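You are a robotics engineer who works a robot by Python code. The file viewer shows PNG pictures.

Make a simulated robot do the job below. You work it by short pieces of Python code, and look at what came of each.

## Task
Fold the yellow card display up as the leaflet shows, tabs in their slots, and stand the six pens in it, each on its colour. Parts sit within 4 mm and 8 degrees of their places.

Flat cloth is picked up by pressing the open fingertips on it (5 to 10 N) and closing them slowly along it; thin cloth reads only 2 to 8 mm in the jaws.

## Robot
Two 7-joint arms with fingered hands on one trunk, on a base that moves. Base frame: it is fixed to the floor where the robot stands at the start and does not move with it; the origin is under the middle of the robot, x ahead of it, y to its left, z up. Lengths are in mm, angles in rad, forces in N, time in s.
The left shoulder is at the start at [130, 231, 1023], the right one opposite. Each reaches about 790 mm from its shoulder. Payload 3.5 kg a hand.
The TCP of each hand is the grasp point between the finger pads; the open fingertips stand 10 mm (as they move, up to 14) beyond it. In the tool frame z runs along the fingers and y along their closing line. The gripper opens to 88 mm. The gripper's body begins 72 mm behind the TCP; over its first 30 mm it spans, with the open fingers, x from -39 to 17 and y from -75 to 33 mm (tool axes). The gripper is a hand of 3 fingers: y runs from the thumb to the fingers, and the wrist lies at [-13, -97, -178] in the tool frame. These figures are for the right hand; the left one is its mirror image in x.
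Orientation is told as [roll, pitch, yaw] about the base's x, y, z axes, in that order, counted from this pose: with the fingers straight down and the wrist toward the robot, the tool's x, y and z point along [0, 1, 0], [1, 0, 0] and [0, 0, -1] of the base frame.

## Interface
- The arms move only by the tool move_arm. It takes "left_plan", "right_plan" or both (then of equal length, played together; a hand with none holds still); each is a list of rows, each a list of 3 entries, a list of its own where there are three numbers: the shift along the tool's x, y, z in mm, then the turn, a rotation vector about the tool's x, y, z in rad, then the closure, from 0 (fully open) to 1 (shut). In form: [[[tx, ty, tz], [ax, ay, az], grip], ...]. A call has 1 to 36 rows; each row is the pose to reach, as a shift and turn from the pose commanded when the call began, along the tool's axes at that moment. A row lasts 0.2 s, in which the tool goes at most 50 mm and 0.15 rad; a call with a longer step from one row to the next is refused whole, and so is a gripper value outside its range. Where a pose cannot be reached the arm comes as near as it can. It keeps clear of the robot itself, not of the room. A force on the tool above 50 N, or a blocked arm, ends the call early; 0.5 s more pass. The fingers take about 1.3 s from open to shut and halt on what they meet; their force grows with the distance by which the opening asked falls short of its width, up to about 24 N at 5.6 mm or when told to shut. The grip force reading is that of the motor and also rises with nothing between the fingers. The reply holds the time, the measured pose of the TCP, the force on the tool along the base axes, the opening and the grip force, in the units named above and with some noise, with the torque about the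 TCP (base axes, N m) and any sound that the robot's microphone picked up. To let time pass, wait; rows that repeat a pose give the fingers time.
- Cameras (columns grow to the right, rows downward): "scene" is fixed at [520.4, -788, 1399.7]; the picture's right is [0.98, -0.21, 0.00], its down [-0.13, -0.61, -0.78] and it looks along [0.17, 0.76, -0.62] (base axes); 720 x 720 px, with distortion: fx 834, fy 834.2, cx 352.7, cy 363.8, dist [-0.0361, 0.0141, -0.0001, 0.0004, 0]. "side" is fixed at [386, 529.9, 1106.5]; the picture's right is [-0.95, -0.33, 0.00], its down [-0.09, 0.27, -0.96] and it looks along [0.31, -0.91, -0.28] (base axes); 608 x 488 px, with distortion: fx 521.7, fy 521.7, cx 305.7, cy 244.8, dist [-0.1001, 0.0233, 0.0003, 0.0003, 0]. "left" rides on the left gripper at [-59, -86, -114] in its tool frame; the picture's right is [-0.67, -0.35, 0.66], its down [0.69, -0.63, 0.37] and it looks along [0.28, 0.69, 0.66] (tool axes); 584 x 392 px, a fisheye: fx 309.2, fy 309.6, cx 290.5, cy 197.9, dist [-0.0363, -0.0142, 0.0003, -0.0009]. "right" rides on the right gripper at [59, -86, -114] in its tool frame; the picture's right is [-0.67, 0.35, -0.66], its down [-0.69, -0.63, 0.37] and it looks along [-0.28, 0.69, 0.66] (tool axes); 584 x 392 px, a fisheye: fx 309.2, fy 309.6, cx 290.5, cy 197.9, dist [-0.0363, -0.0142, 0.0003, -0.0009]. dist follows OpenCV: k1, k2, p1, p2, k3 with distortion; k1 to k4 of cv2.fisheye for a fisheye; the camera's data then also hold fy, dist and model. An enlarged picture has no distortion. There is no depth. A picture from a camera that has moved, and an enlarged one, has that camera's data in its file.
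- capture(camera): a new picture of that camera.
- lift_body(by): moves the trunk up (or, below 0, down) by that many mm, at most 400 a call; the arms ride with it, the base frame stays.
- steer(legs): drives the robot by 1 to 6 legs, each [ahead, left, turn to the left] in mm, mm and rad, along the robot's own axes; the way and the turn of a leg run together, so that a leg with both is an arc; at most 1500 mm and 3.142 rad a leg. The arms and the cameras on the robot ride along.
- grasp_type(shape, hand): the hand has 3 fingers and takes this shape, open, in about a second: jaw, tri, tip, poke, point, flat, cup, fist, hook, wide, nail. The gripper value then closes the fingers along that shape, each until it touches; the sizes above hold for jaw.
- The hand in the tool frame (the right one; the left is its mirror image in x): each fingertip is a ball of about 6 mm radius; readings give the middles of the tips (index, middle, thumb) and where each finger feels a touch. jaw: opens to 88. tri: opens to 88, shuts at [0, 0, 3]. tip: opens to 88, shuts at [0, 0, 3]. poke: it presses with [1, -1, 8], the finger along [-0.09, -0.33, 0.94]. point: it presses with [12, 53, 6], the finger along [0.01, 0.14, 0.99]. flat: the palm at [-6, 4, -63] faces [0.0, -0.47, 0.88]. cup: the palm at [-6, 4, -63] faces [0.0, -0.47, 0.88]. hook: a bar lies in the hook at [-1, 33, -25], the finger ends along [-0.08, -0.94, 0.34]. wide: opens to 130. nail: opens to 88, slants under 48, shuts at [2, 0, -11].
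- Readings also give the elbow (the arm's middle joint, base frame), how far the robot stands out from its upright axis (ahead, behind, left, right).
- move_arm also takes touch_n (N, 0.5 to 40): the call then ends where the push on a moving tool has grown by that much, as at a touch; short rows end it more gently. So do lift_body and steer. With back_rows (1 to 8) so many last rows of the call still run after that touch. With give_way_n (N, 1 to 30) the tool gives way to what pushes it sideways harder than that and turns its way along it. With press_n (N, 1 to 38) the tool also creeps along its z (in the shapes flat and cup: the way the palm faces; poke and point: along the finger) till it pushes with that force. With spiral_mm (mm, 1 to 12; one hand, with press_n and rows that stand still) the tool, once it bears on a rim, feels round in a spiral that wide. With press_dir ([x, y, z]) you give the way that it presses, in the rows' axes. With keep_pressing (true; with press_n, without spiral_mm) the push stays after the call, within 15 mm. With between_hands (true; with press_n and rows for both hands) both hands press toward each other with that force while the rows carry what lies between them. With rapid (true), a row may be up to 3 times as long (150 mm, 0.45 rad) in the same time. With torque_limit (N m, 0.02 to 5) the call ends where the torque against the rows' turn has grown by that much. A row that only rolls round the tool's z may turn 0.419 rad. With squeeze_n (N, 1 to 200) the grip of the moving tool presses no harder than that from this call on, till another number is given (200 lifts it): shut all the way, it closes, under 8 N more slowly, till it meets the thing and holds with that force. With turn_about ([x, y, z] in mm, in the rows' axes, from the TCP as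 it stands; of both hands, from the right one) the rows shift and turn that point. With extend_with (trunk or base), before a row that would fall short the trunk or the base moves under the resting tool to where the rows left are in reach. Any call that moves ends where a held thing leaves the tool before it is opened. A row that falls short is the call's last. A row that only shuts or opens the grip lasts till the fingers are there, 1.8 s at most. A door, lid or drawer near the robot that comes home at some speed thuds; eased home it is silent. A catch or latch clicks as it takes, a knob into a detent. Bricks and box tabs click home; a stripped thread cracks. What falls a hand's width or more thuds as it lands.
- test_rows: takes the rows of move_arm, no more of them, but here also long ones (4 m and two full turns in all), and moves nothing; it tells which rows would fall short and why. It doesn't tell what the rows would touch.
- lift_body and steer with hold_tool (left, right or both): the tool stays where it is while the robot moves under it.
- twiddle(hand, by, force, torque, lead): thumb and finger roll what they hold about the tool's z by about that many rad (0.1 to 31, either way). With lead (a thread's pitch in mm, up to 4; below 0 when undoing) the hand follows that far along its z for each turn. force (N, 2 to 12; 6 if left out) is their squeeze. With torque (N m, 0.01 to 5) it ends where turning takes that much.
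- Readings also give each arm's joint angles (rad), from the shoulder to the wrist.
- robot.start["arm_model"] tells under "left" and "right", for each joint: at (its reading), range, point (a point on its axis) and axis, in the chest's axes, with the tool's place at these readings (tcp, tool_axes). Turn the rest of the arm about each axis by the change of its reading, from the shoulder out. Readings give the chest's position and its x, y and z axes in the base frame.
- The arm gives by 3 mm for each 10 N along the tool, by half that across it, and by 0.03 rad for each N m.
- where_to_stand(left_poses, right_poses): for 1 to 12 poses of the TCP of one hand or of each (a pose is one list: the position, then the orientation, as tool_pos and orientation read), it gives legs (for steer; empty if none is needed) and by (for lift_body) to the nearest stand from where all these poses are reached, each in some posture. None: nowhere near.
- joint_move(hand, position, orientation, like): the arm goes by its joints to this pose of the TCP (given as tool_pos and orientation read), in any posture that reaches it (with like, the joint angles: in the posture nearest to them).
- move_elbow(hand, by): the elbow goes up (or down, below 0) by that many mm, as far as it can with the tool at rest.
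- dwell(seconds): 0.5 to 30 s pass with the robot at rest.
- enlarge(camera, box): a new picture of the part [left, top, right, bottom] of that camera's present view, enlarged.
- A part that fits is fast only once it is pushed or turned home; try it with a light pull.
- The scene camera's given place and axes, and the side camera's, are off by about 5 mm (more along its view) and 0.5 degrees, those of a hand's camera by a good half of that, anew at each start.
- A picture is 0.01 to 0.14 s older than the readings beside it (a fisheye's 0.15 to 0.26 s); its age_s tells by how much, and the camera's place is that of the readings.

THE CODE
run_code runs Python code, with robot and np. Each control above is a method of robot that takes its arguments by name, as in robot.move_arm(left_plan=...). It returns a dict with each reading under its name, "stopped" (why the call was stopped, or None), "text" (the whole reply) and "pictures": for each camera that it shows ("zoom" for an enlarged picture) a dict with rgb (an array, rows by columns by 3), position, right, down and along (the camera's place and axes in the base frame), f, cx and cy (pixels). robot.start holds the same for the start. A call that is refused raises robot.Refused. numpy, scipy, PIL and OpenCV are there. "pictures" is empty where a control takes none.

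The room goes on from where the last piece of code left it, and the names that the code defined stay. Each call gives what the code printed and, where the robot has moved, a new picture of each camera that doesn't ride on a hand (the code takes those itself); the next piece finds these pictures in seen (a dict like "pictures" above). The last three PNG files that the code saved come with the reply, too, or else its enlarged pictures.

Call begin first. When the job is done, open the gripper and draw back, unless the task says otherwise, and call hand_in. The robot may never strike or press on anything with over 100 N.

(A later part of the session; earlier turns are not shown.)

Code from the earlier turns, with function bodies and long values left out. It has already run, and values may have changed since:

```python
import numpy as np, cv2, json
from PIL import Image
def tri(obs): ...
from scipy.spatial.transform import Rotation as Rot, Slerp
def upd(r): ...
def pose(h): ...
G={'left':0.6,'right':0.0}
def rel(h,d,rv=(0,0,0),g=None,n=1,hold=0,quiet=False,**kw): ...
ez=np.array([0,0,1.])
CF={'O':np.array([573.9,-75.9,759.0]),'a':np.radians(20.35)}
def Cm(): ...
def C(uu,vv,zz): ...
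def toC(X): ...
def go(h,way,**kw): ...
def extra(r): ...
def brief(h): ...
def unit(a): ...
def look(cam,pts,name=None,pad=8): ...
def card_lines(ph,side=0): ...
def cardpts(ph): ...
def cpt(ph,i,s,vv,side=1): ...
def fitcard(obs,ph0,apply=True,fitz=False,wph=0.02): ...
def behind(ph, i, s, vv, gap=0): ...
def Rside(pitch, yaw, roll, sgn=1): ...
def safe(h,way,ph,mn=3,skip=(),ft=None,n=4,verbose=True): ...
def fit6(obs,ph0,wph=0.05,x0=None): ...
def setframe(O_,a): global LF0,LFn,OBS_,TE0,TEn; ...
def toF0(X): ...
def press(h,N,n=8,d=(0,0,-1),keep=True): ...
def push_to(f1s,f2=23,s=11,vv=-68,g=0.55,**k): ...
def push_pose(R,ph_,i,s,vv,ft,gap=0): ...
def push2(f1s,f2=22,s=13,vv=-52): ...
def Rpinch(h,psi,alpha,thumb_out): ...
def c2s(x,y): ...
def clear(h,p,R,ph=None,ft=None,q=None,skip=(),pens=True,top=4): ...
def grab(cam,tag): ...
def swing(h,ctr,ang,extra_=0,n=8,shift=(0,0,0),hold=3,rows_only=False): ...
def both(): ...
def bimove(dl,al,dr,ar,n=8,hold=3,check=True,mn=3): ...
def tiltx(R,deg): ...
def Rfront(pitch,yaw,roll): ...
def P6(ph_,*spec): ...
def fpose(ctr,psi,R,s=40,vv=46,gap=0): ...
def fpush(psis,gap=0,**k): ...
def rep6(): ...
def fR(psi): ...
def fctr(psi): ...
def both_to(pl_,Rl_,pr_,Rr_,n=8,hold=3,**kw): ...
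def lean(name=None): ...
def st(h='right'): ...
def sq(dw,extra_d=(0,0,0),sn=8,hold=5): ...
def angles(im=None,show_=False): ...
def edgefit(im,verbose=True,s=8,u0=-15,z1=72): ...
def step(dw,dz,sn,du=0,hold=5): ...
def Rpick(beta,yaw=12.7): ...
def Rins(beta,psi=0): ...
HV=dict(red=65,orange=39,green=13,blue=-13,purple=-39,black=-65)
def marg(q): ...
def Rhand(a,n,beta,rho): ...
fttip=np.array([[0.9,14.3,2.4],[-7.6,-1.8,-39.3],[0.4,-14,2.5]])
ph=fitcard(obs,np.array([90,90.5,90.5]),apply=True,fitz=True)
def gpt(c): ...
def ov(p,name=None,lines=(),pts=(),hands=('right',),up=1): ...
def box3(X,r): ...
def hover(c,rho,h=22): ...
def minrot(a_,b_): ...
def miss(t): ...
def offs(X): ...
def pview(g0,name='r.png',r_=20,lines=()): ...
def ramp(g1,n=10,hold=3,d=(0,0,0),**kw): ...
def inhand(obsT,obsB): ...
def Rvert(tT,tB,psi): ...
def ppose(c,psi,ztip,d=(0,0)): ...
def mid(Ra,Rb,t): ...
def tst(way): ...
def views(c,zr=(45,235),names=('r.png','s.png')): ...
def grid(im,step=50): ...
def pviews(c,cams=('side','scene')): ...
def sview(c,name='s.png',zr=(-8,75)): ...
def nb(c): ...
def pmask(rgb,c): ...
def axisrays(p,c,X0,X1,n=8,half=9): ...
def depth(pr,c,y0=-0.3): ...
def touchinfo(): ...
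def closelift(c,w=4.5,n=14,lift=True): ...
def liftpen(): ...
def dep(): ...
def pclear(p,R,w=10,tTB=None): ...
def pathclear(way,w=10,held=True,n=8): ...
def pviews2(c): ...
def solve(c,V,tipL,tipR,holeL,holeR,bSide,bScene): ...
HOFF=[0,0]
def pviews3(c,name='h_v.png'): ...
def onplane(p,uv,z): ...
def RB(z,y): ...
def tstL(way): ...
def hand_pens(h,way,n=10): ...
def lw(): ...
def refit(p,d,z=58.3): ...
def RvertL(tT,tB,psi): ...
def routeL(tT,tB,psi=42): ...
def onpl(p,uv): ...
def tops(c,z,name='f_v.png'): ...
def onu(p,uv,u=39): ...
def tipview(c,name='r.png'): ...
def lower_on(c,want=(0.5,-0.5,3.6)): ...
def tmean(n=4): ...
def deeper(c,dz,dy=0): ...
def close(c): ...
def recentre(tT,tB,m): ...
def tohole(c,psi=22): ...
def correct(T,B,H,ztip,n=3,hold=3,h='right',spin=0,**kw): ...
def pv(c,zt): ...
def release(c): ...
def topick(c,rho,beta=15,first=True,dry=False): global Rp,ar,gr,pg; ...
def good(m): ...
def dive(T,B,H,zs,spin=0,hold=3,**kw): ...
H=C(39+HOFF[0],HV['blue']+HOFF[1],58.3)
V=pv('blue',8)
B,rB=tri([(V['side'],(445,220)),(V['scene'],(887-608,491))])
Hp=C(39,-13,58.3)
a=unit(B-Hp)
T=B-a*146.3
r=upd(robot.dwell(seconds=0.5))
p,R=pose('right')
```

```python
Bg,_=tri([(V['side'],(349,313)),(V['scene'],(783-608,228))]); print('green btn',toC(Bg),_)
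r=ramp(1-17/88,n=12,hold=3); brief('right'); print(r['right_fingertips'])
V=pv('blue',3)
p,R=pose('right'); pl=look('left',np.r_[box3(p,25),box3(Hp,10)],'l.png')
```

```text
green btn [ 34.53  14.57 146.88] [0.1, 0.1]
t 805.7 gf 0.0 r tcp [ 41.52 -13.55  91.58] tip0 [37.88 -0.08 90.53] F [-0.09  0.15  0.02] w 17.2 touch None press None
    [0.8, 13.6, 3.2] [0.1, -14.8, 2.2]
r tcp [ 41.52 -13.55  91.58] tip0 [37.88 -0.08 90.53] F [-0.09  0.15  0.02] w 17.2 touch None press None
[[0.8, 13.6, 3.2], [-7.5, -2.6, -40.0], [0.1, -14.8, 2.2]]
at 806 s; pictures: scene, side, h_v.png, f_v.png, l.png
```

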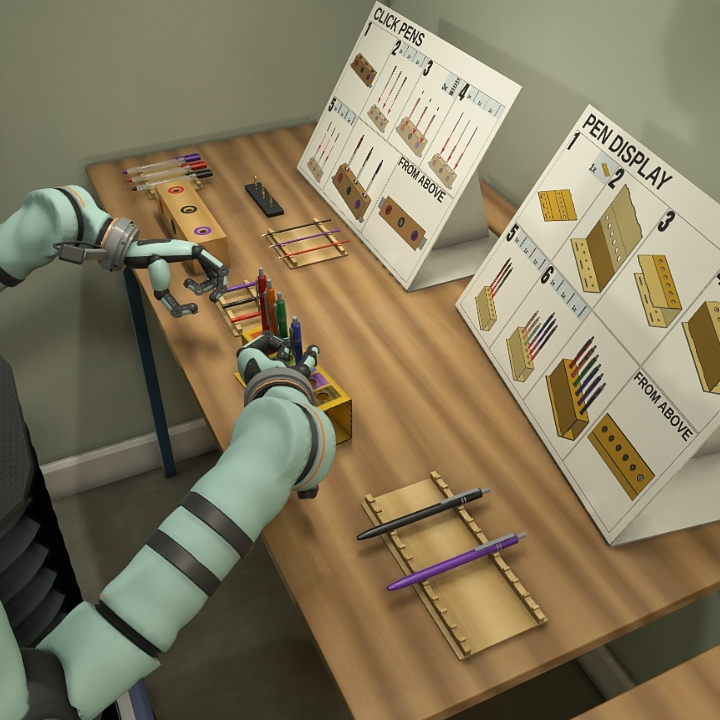

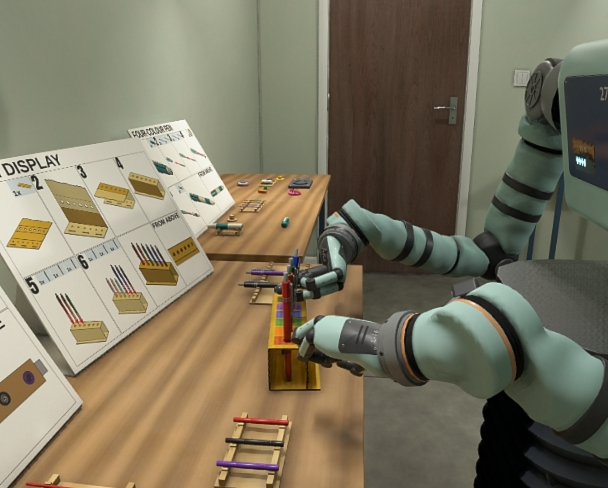

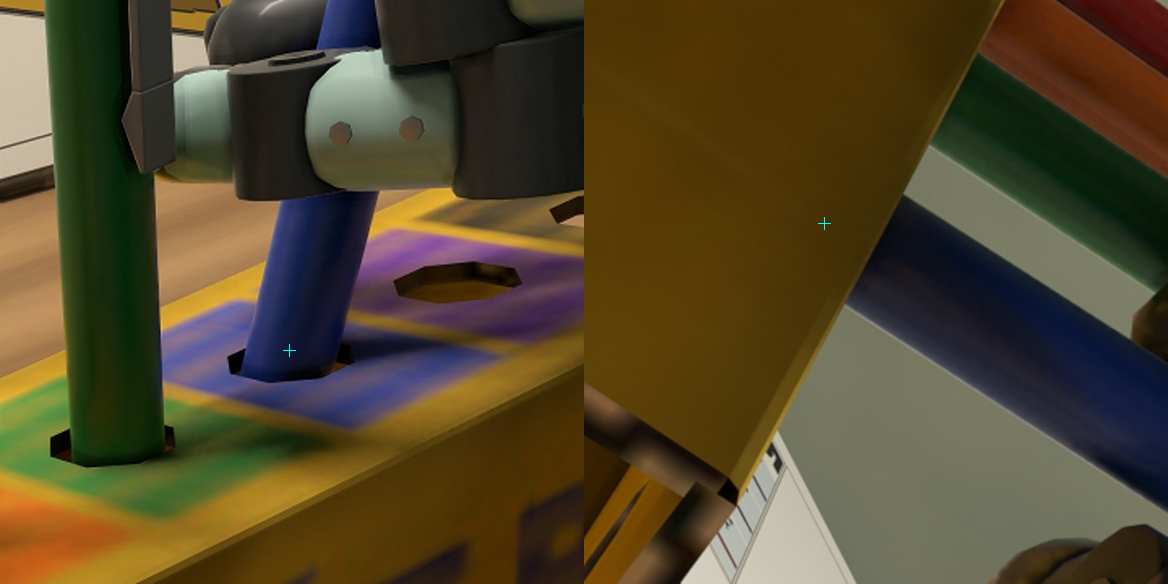

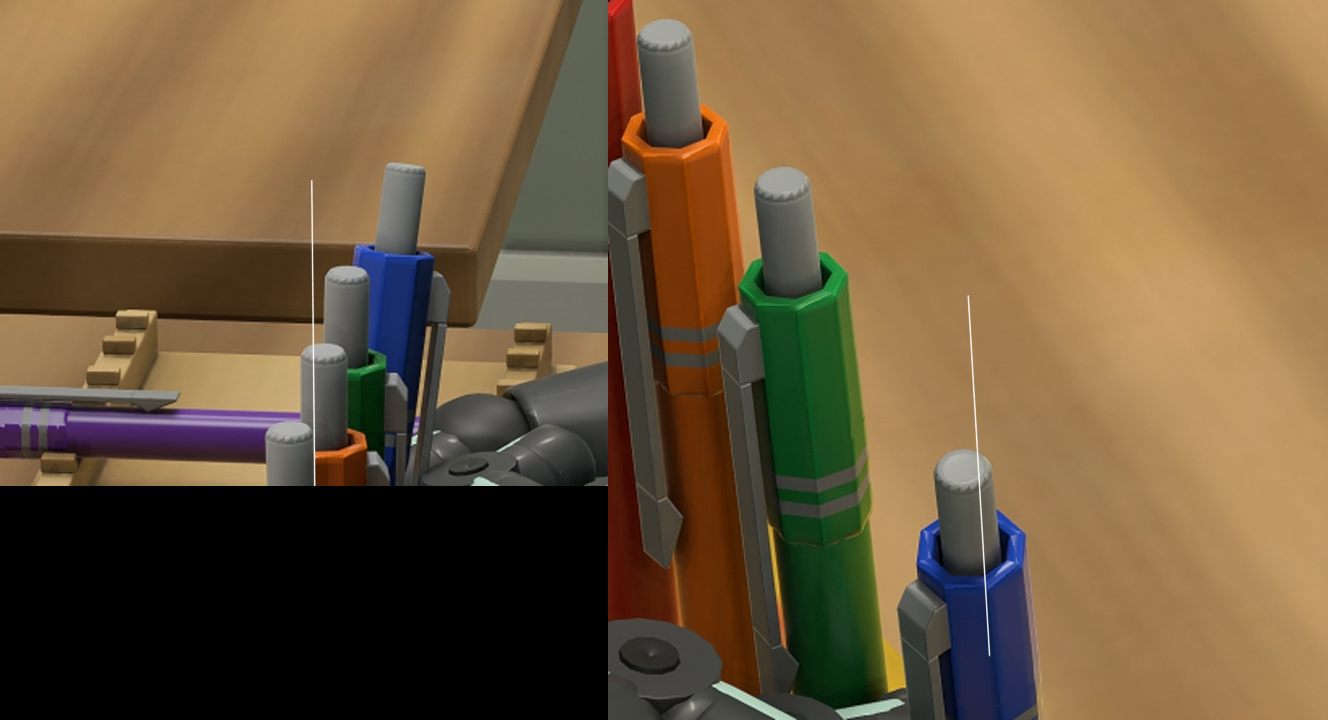

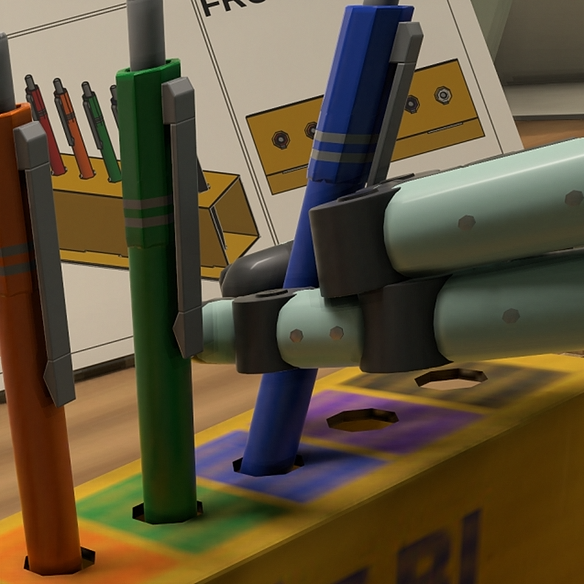

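```python
B,rB=tri([(V['side'],(405,167)),(V['scene'],(963-608,468))]); print(toC(B),rB)
ld=unit(np.r_[(B-C(39,-13,58))[:2],0]); Hp=C(39,-13,57.5)+ld*1.4; a=unit(B-Hp); T=B-a*146.3; print('tip',toC(T),'lean',np.degrees(np.arccos(a[2])))
p,R=pose('right')
for z in (80,84,88,92):
    X=Hp+a*(z-57.5)/a[2]; print(z,toC(X),(R.T@(X-p)).round(1))
print('axis in tool',(R.T@a).round(3))
pr=look('right',np.r_[box3(p,22),box3(Hp,10)]); ov(pr,'r.png',lines=[(T,B)])
pl=look('left',np.r_[box3(p,25),box3(Hp,10)]); ov(pl,'l.png',lines=[(T,B)])
```

```text
[ 28.09 -31.32 145.32] [0.3, 0.3]
tip [44.65 -3.51  2.65] lean 12.77938056783813
80 [ 35.67 -18.59  80.  ] [12.8 -2.1 -5. ]
84 [ 35.21 -19.37  84.  ] [ 9.  -2.5 -6.6]
88 [ 34.74 -20.15  88.  ] [ 5.2 -2.8 -8.2]
92 [ 34.28 -20.93  92.  ] [ 1.5 -3.2 -9.7]
axis in tool [-0.92 -0.09 -0.38]
at 806 s; pictures: r.png, l.png
```

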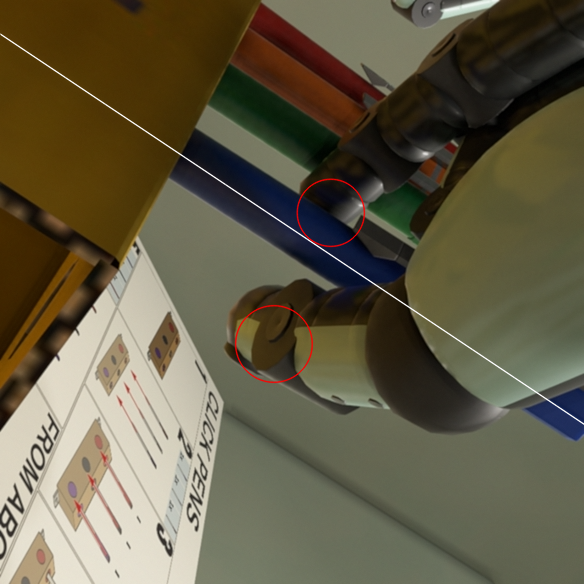

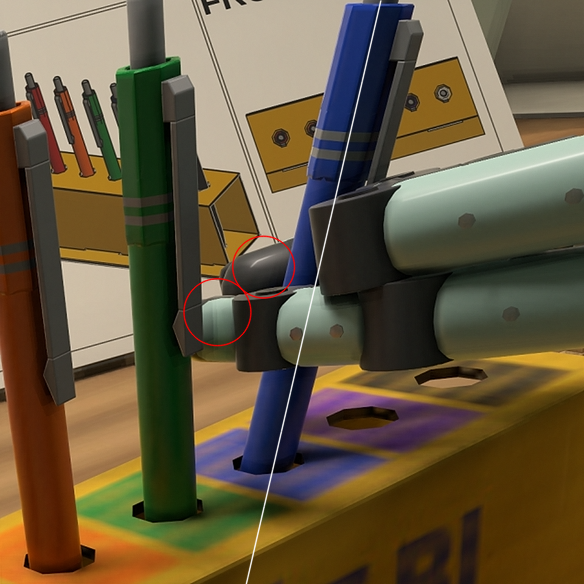

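```python
p,R=pose('right'); X=Hp+a*(85-57.5)/a[2]; pg=X-R@np.array([0.5,-0.5,2.7])
dR=minrot(a,ez); Tn=C(39,-13,0.5); pn=Tn+dR@(pg-T); Rn=dR@R
print(toC(pg),toC(pn)); print(clear('right',pg,R,ph,ft=fttip),clear('right',pn,Rn,ph,ft=fttip))
way=[(pg,R,G['right']),(pn+[0,0,6],Rn,G['right']),(pn,Rn,G['right'])]; t=tst(way); print(t)
if 'short' not in t:
    r=rel('right',pg-p,n=6,hold=4,touch_n=1.5,quiet=True); brief('right')
    p,R=pose('right'); print('pen in tool',(R.T@(X-p)).round(1))
    pr=look('right',np.r_[box3(p,20),box3(Hp,6)]); ov(pr,'r.png',lines=[(T,B)])
    pl=look('left',np.r_[box3(p,20),box3(Hp,6)]); ov(pl,'l.png',lines=[(T,B)])
    psn=look('scene',box3(X+[0,0,15],35)); ov(psn,'s.png',lines=[(T,B)])
```

```text
[ 32.62 -20.32  86.04] [ 36.67 -13.51  86.39]
[('camera/pens', 14.0), ('thumbtip/p2', 20.0), ('indextip/p2', 21.0), ('index/p3', 21.0)] [('indextip/p2', 19.0), ('index/p2', 21.0), ('index/p3', 21.0), ('thumbtip/p2', 22.0)]
every row is in reach
r tcp [ 32.64 -18.75  85.38] tip0 [29.   -5.28 84.33] F [ 0.38 -0.12 -0.06] w 17.2 touch None press None
pen in tool [-0.  -1.9  1.8]
at 808 s; pictures: scene, side, r.png, l.png, s.png
```

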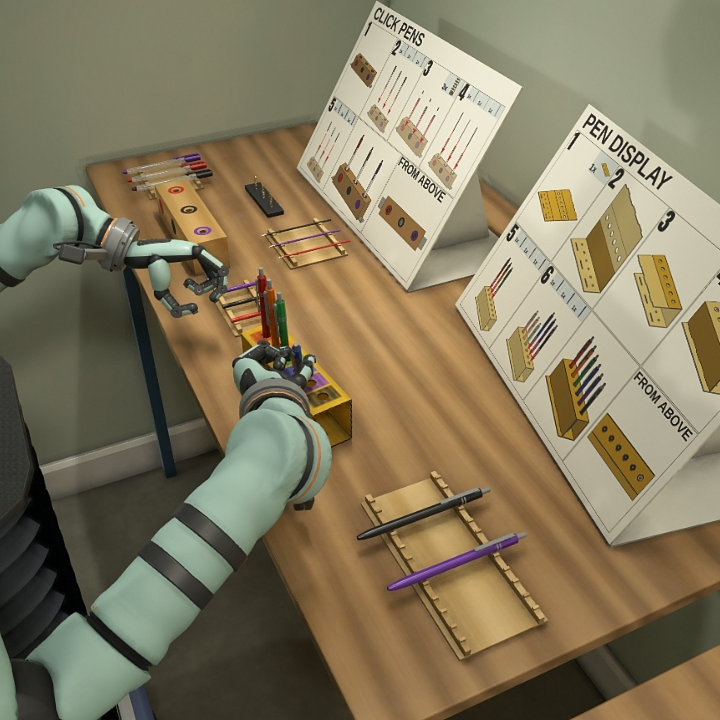

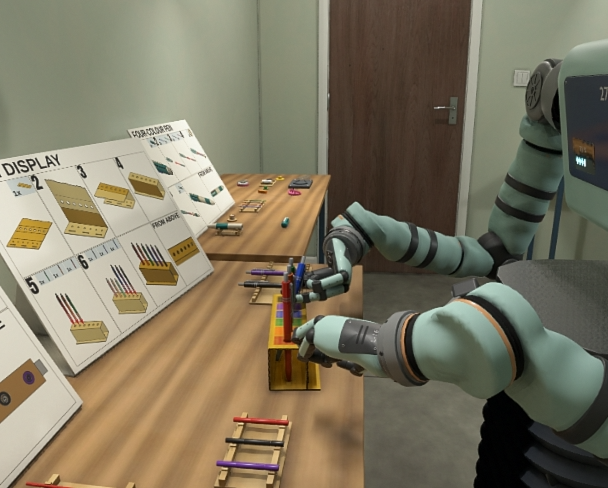

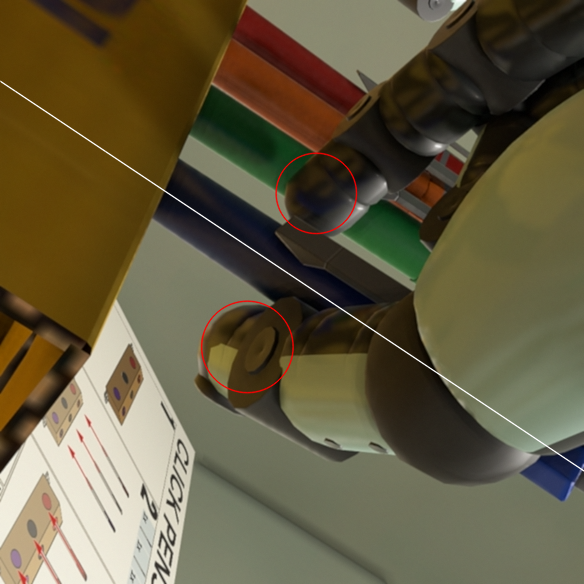

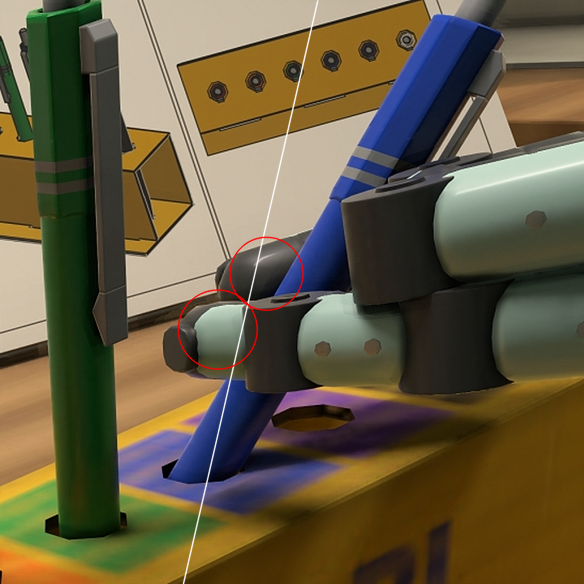

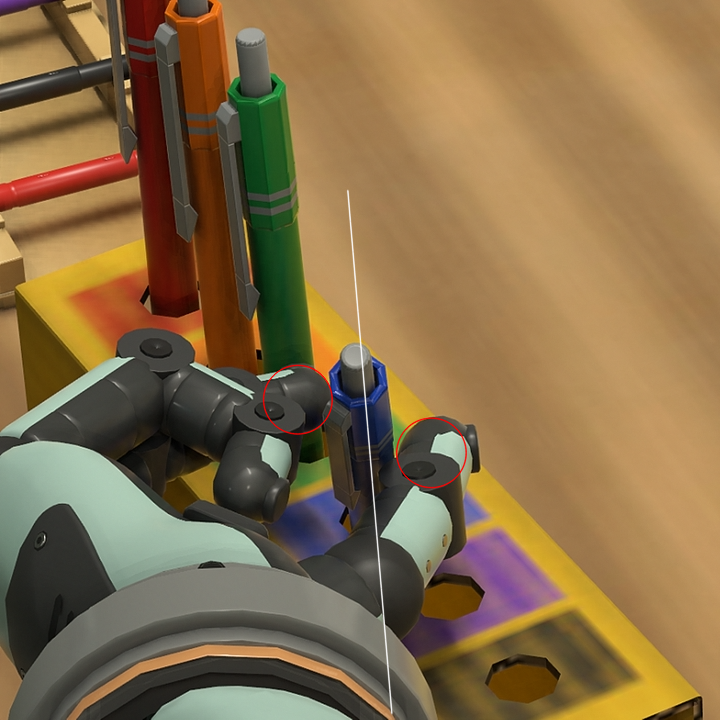

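```python
r=upd(robot.dwell(seconds=1)); brief('right')
V={}
Bx=C(15,-52,132)
for cam in ('side','scene'): V[cam]=look(cam,box3(Bx,25),pad=2)
a_=ov(V['side'],hands=()); b_=ov(V['scene'],hands=()); a_=np.vstack([a_,np.zeros((720-a_.shape[0],a_.shape[1],3),np.uint8)])
Image.fromarray(np.hstack([a_,b_])).save('f_v.png')
ps=look('side',box3(C(45,10,8),30),'s.png',pad=1)
pl=look('left',np.r_[box3(Bx,15),box3(Hp,8)],'l.png')
```

```text
r tcp [ 32.64 -18.75  85.38] tip0 [29.   -5.28 84.33] F [-0.01  0.04 -0.49] w 17.2 touch None press None
at 809 s; pictures: scene, side, f_v.png, s.png, l.png
```

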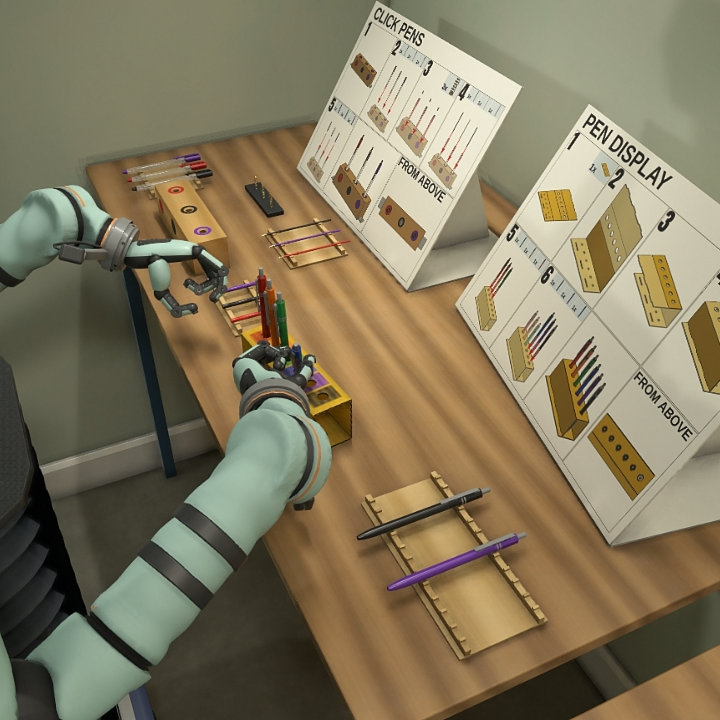

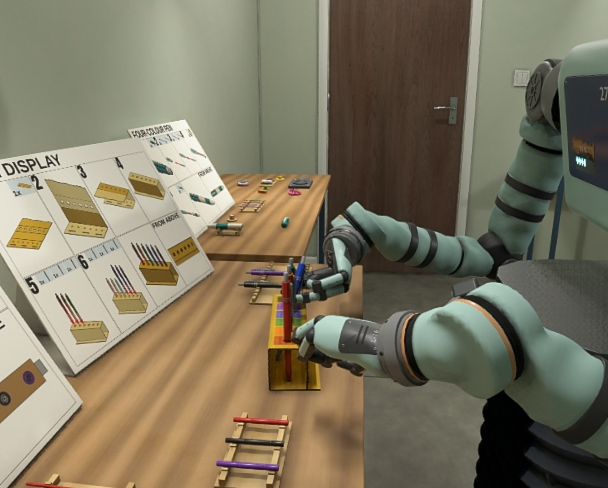

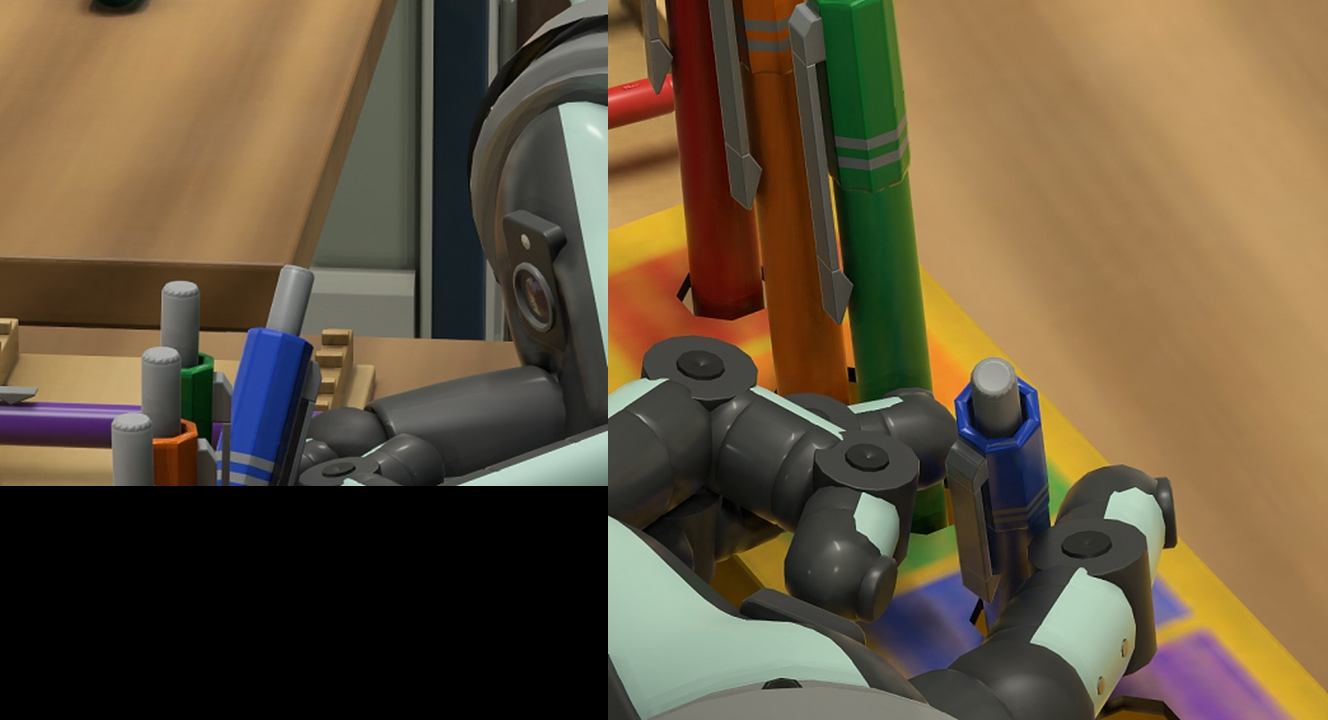

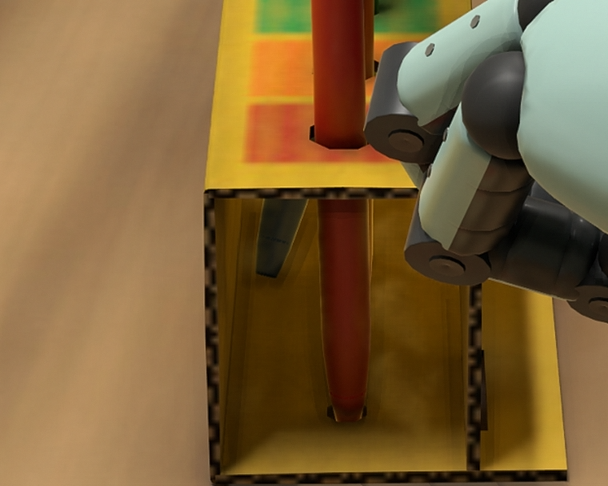

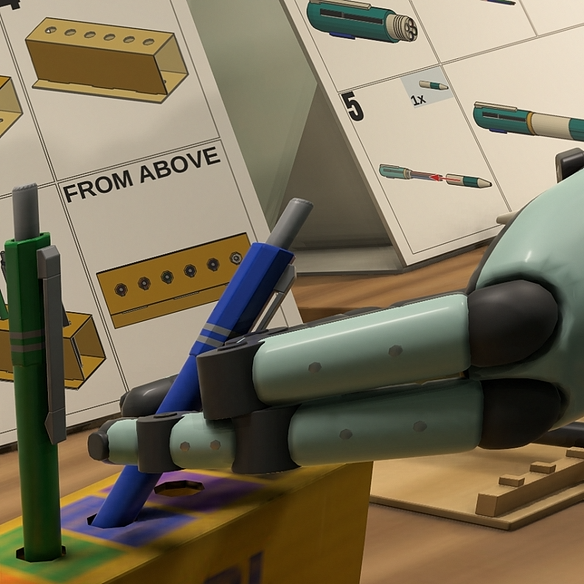

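```python
B,rB=tri([(V['side'],(297,269)),(V['scene'],(385,377))]); print(toC(B),rB)
B3,rB=tri([(V['side'],(297,269)),(V['scene'],(385,377)),(pl,(301,203))]); print(toC(B3),rB)
Tt=onplane(ps,(268,275),CF['O'][2]+3); print('tip by side',toC(Tt), 'red tip by side',toC(onplane(ps,(347,413),CF['O'][2]+2.4)))
ld=unit(np.r_[(B-C(39,-13,58))[:2],0]); Hp=C(39,-13,57.5)+ld*0.6; a=unit(B-Hp); T=B-a*146.3; print('tip',toC(T),'lean',np.degrees(np.arccos(a[2])))
p,R=pose('right')
for z in (72,76,80,84,88,92):
    X=Hp+a*(z-57.5)/a[2]; print(z,toC(X),(R.T@(X-p)).round(1),'from tip %.1f'%((X-T)@a))
print('axis in tool',(R.T@a).round(3),'card',(Cm().T@a).round(3))
```

```text
[ 17.72 -51.1  127.81] [0.1, 0.1]
[ 17.79 -50.83 127.32] [0.5, 0.3, 0.7]
tip by side [54.24 15.65  3.  ] red tip by side [38.33 64.92  2.4 ]
tip [54.97 15.59  3.03] lean 31.473102710259216
72 [ 34.38 -21.27  72.  ] [12.9 -3.4  3. ] from tip 80.9
76 [ 33.19 -23.41  76.  ] [ 9.4 -4.6  0.2] from tip 85.6
80 [ 31.99 -25.55  80.  ] [ 5.8 -5.9 -2.6] from tip 90.2
84 [ 30.8  -27.69  84.  ] [ 2.3 -7.1 -5.4] from tip 94.9
88 [ 29.6  -29.82  88.  ] [-1.2 -8.4 -8.2] from tip 99.6
92 [ 28.41 -31.96  92.  ] [ -4.8  -9.6 -11. ] from tip 104.3
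axis in tool [-0.76 -0.26 -0.6 ] card [-0.26 -0.46  0.85]
at 809 s; pictures: none, as the robot has not moved
```

```python
T=C(54.6,15.6,3.0); a=unit(B-T); print(np.linalg.norm(B-T), toC(T+a*(57.3-3)/a[2]))
def Rgrip(a,psi,beta):
    z=Cm()@np.array([np.cos(np.radians(psi))*np.cos(np.radians(beta)),np.sin(np.radians(psi))*np.cos(np.radians(beta)),-np.sin(np.radians(beta))])
    y=unit(np.cross(a,z)); return np.column_stack([np.cross(y,z),y,z])
X=T+a*116
for psi,beta in [(20,12),(26,12),(32,12),(26,8),(26,16),(38,10)]:
    Rg=Rgrip(a,psi,beta); pg=X-Rg@np.array([0.5,-0.5,2.7]); dR=minrot(a,ez); pn=C(39,-13,0.5)+dR@(pg-T); Rn=dR@Rg
    zc=Cm().T@Rn[:,2]
    print(psi,beta,'y',(Cm().T@Rg[:,1]).round(2),clear('right',pg,Rg,ph,ft=fttip,top=2),'final psi %.0f beta %.0f'%(np.degrees(np.arctan2(zc[1],zc[0])),-np.degrees(np.arcsin(zc[2]))),tst([(pg,Rg,.7),((pg+pn)/2+[0,0,8],mid(Rg,Rn,.5),.7),(pn+[0,0,8],Rn,.7),(pn,Rn,.7)])[:150])
```

```text
146.24134380970065 [ 38.55 -13.42  57.3 ]
20 12 y [-0.23  0.88  0.4 ] [('camera/table', 11.0), ('thumbtip/p2', 32.0)] final psi 10 beta 34 every row is in reach
26 12 y [-0.34  0.87  0.36] [('camera/table', 13.0), ('thumbtip/p2', 33.0)] final psi 17 beta 36 every row is in reach
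32 12 y [-0.44  0.84  0.32] [('camera/table', 16.0), ('camera/pens', 25.0)] final psi 24 beta 39 every row is in reach
26 8 y [-0.37  0.86  0.35] [('camera/table', 4.0), ('thumb/p2', 32.0)] final psi 18 beta 33 every row is in reach
26 16 y [-0.31  0.87  0.38] [('camera/table', 22.0), ('thumbtip/p2', 33.0)] final psi 15 beta 40 every row is in reach
38 10 y [-0.56  0.79  0.26] [('camera/pens', 5.0), ('camera/table', 16.0)] final psi 32 beta 38 every row is in reach
at 809 s; pictures: scene, side
```

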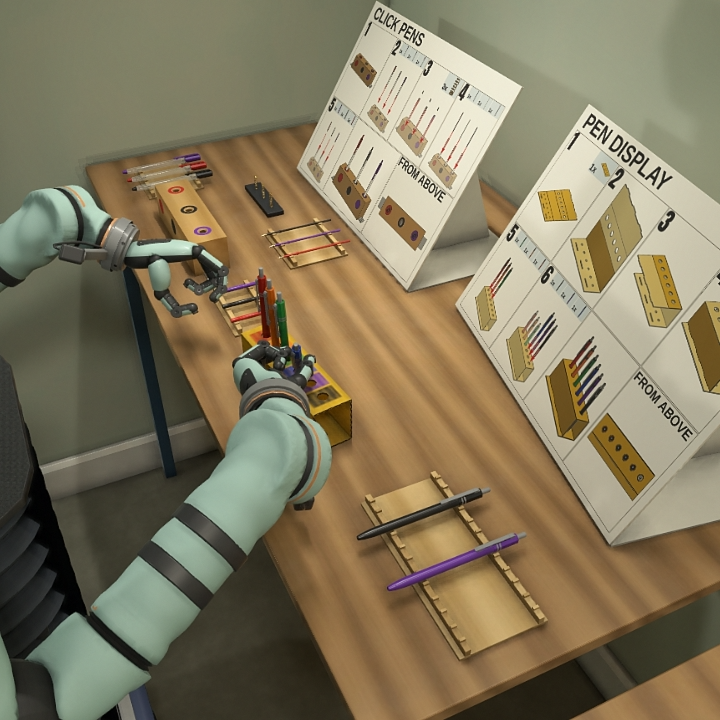

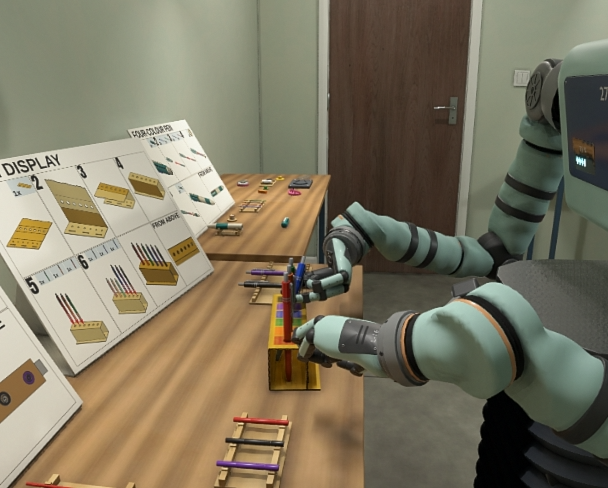

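```python
Rg=Rgrip(a,29,13); pg=X-Rg@np.array([0.5,-0.5,2.7]); p,R=pose('right'); g=1-24/88
way=[(p-R[:,1]*5,R,g),(pg,Rg,g)]
print(hand_pens('right',way),safe('right',way,ph,ft=fttip,n=5))
r=rel('right',-R[:,1]*5,g=g,n=4,hold=0,quiet=True)
go('right',[(pg,Rg,g)],vmax=5,wmax=0.05,hold=4,quiet=True,touch_n=2); brief('right')
def gviews(X,T,B):
    p,R=pose('right'); print('pen in tool',(R.T@(X-p)).round(1))
    o={}
    o['scene']=look('scene',box3(X+[0,0,8],24)); ov(o['scene'],'s.png',lines=[(T,B)],pts=[X,B])
    o['left']=look('left',np.r_[box3(X,18),box3(B,6)]); o['right']=look('right',box3(X,20))
    Image.fromarray(np.hstack([ov(o['left'],lines=[(T,B)],pts=[X,B]),ov(o['right'],lines=[(T,B)],pts=[X,B])])).save('h_v.png')
    o['side']=look('side',np.r_[box3(X,18),box3(B,6)],pad=2); ov(o['side'],'d.png',lines=[(T,B)],pts=[X,B])
    return o
V=gviews(X,T,B)
```

```text
worst ('camera/pens', 12.0) q [ 0.24  0.24 -0.19  1.88  1.92 -1.08 -2.06]
(np.float64(7.7), 'indextip', 'green') True
r tcp [ 22.73 -38.89 103.68] tip0 [ 17.83 -22.16 109.44] F [ 0.1  -0.29  0.07] w 24.8 touch None press None
pen in tool [ 0.9 -0.2  3.3]
at 812 s; pictures: scene, side, s.png, h_v.png, d.png
```

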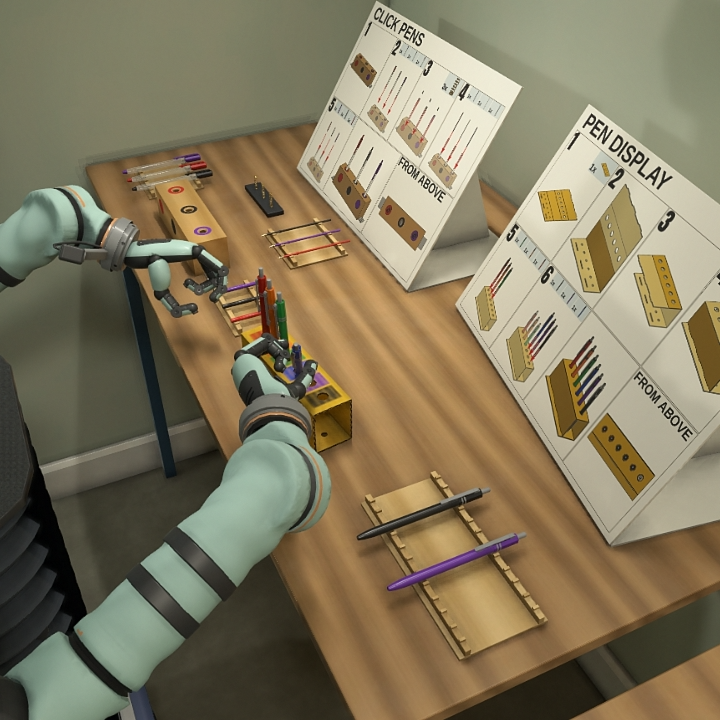

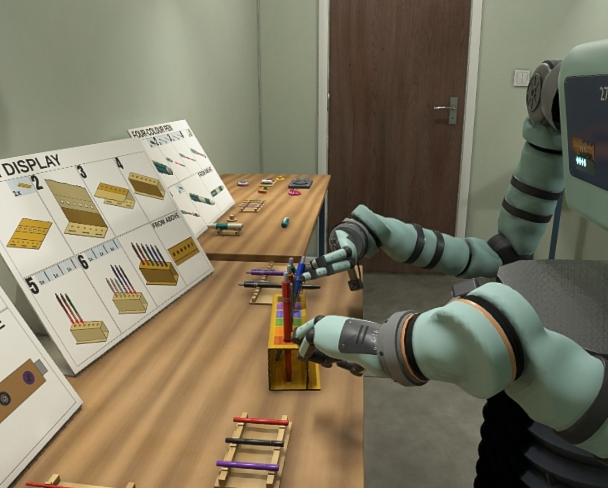

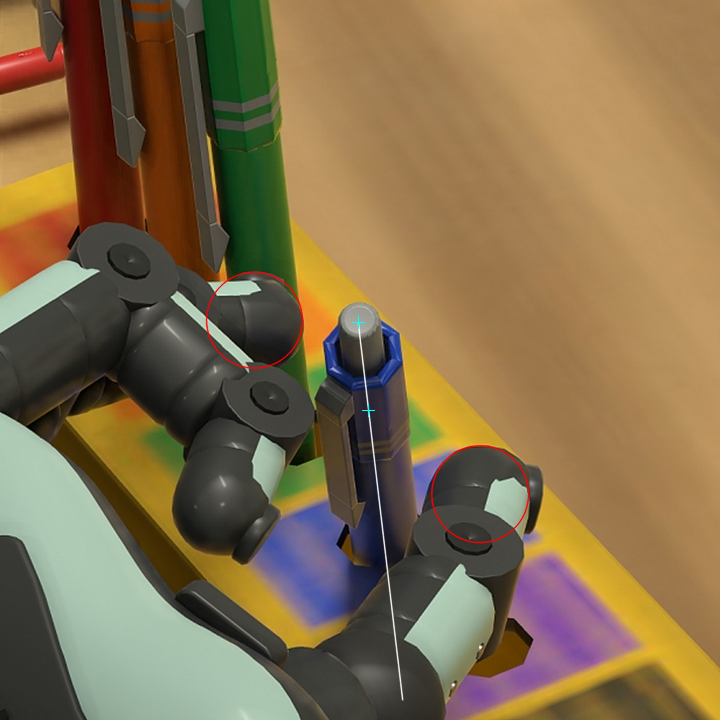

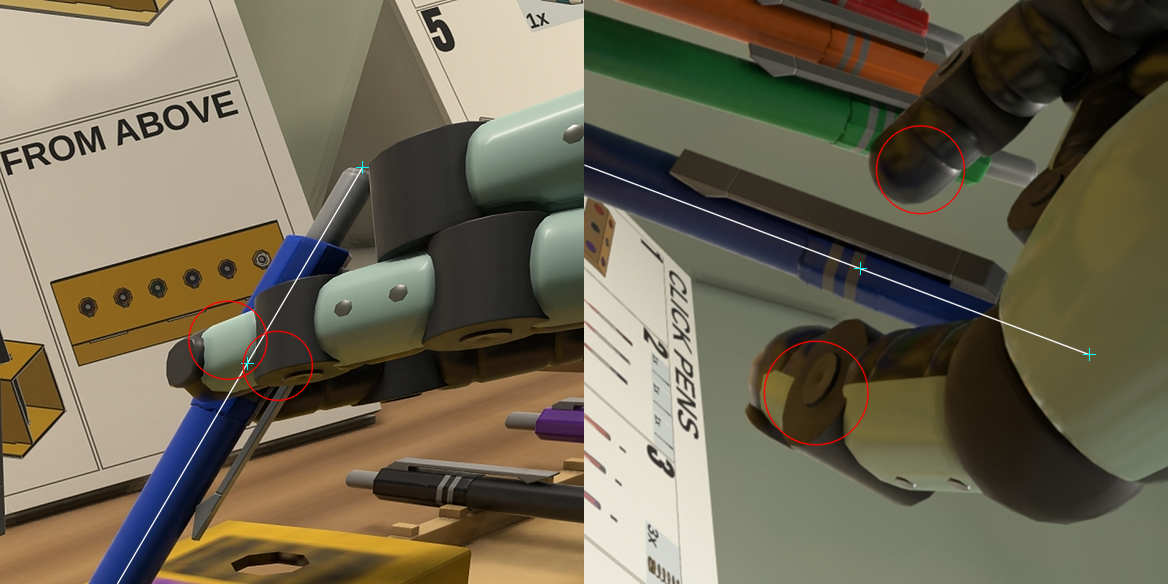

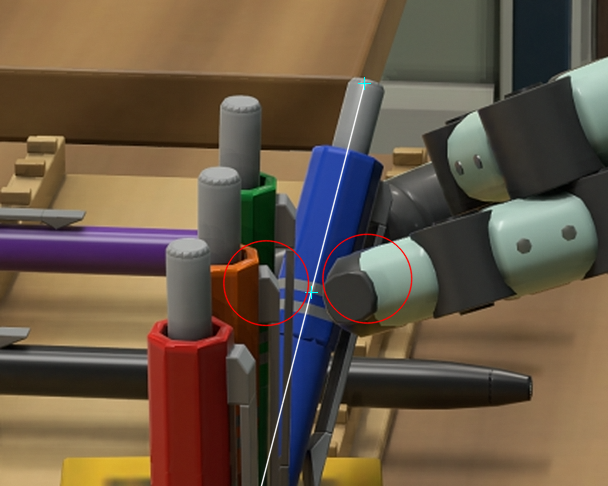

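```python
r=ramp(1-4.5/88,n=18,hold=3,squeeze_n=3); m=tmean()
V=gviews(X,T,B)
```

```text
t 817.4 gf 2.8 r tcp [ 22.76 -38.79 103.68] tip0 [ 21.86 -29.81 105.28] F [-0.08  0.05 -0.06] w 11.1 touch [[0.0, 5.1, 3.0], None, [1.1, -4.6, 1.8]] press None
    [0.7, 8.6, 3.1] [-0.3, -9.8, 2.1]
touch mean [[0.3, 5.0, 3.0], [-0.0, -5.4, 2.0]] z 2.50 sep 10.4 balls [0.7, 8.6, 3.1] [-0.3, -9.8, 2.1] w 11.1 gf 3.0
pen in tool [ 0.9 -0.3  3.3]
at 819 s; pictures: scene, side, s.png, h_v.png, d.png
```

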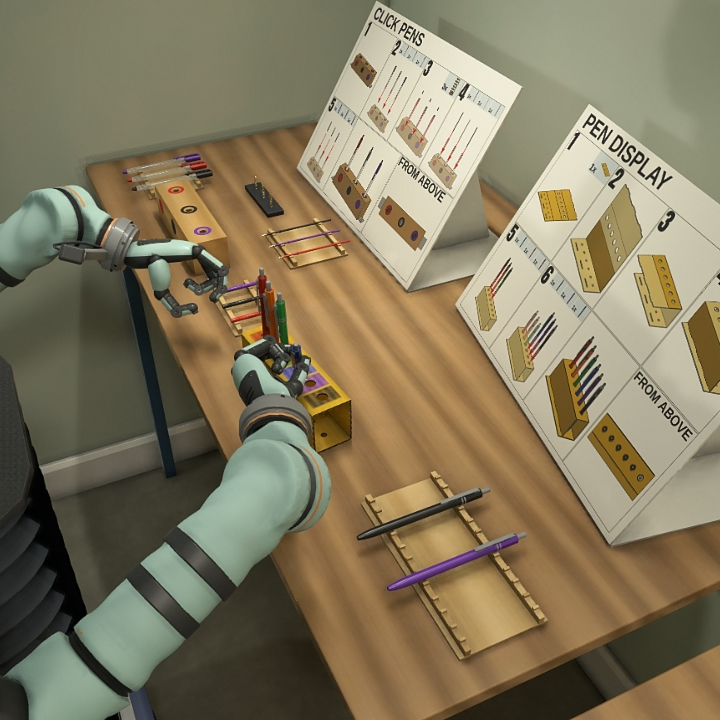

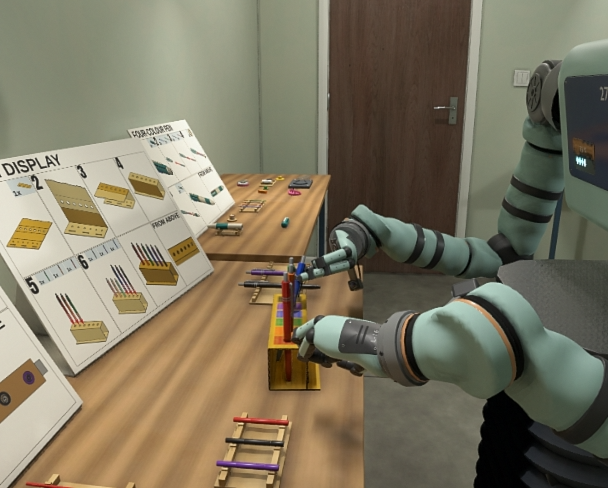

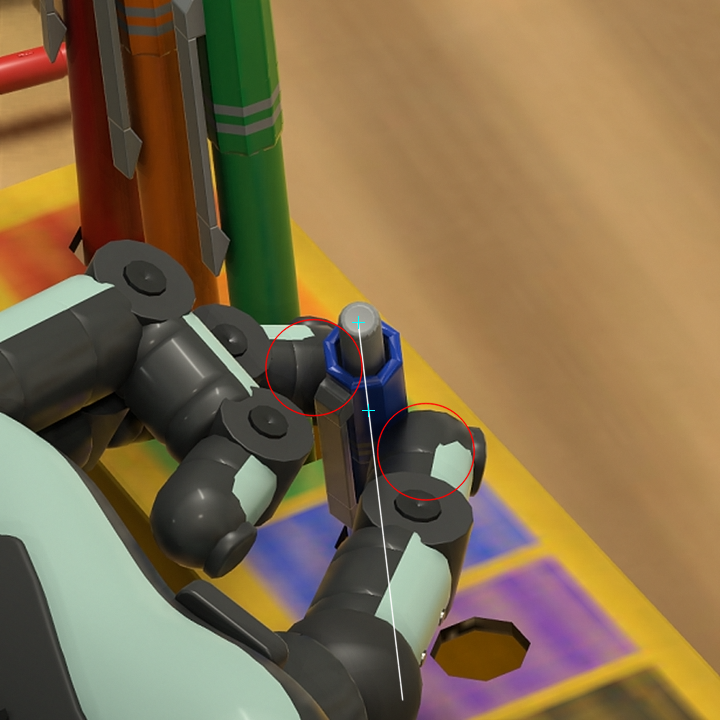

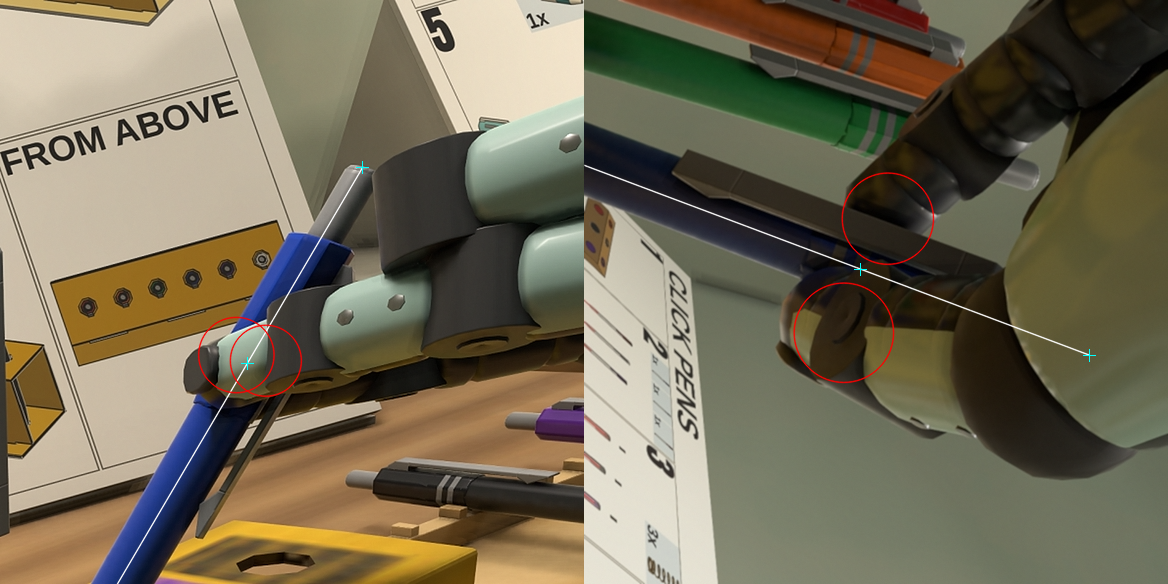

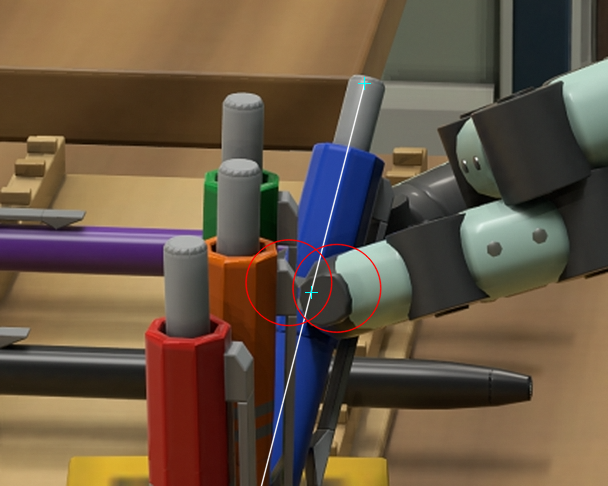

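```python
p,R=pose('right'); H=C(39,-13,57.3); Hs=T+a*(57.3-3)/a[2]; rvf=Rot.from_matrix(minrot(a,ez)).as_rotvec(); rows=[]; N=16
for i in range(1,N+1):
    f=max(0,(i-1)/(N-1)); f=f*f*(3-2*f)*0.5+f*0.5; zt=3+min(1,i/4)*6
    dR=Rot.from_rotvec(rvf*f).as_matrix(); ai=dR@a; Hi=Hs+(H-Hs)*f; Ti=Hi-ai*(57.3-zt)/ai[2]; pn=Ti+dR@(p-T)
    rows.append([(R.T@(pn-p)).tolist(),(R.T@rvf*f).tolist(),float(G['right'])])
print(toC(pn)); print(robot.test_rows(right_plan=rows)['text'].split('\n')[0]); print(hand_pens('right',[(pn,dR@R)]))
r=upd(robot.move_arm(right_plan=rows+[rows[-1]]*4,touch_n=2.5)); extra(r); brief('right')
V=pv('blue',9)
```

```text
[ 37.02 -13.39 127.76]
every row is in reach
(np.float64(0.1), 'indextip', 'green')
r tcp [ 34.66 -13.42 127.58] tip0 [ 33.62  -4.66 125.08] F [-0.18 -0.04  0.14] w 11.1 touch [[0.6, 4.7, 3.6], None, [-0.9, -5.5, 1.7]] press None
at 824 s; pictures: scene, side, h_v.png, f_v.png
```

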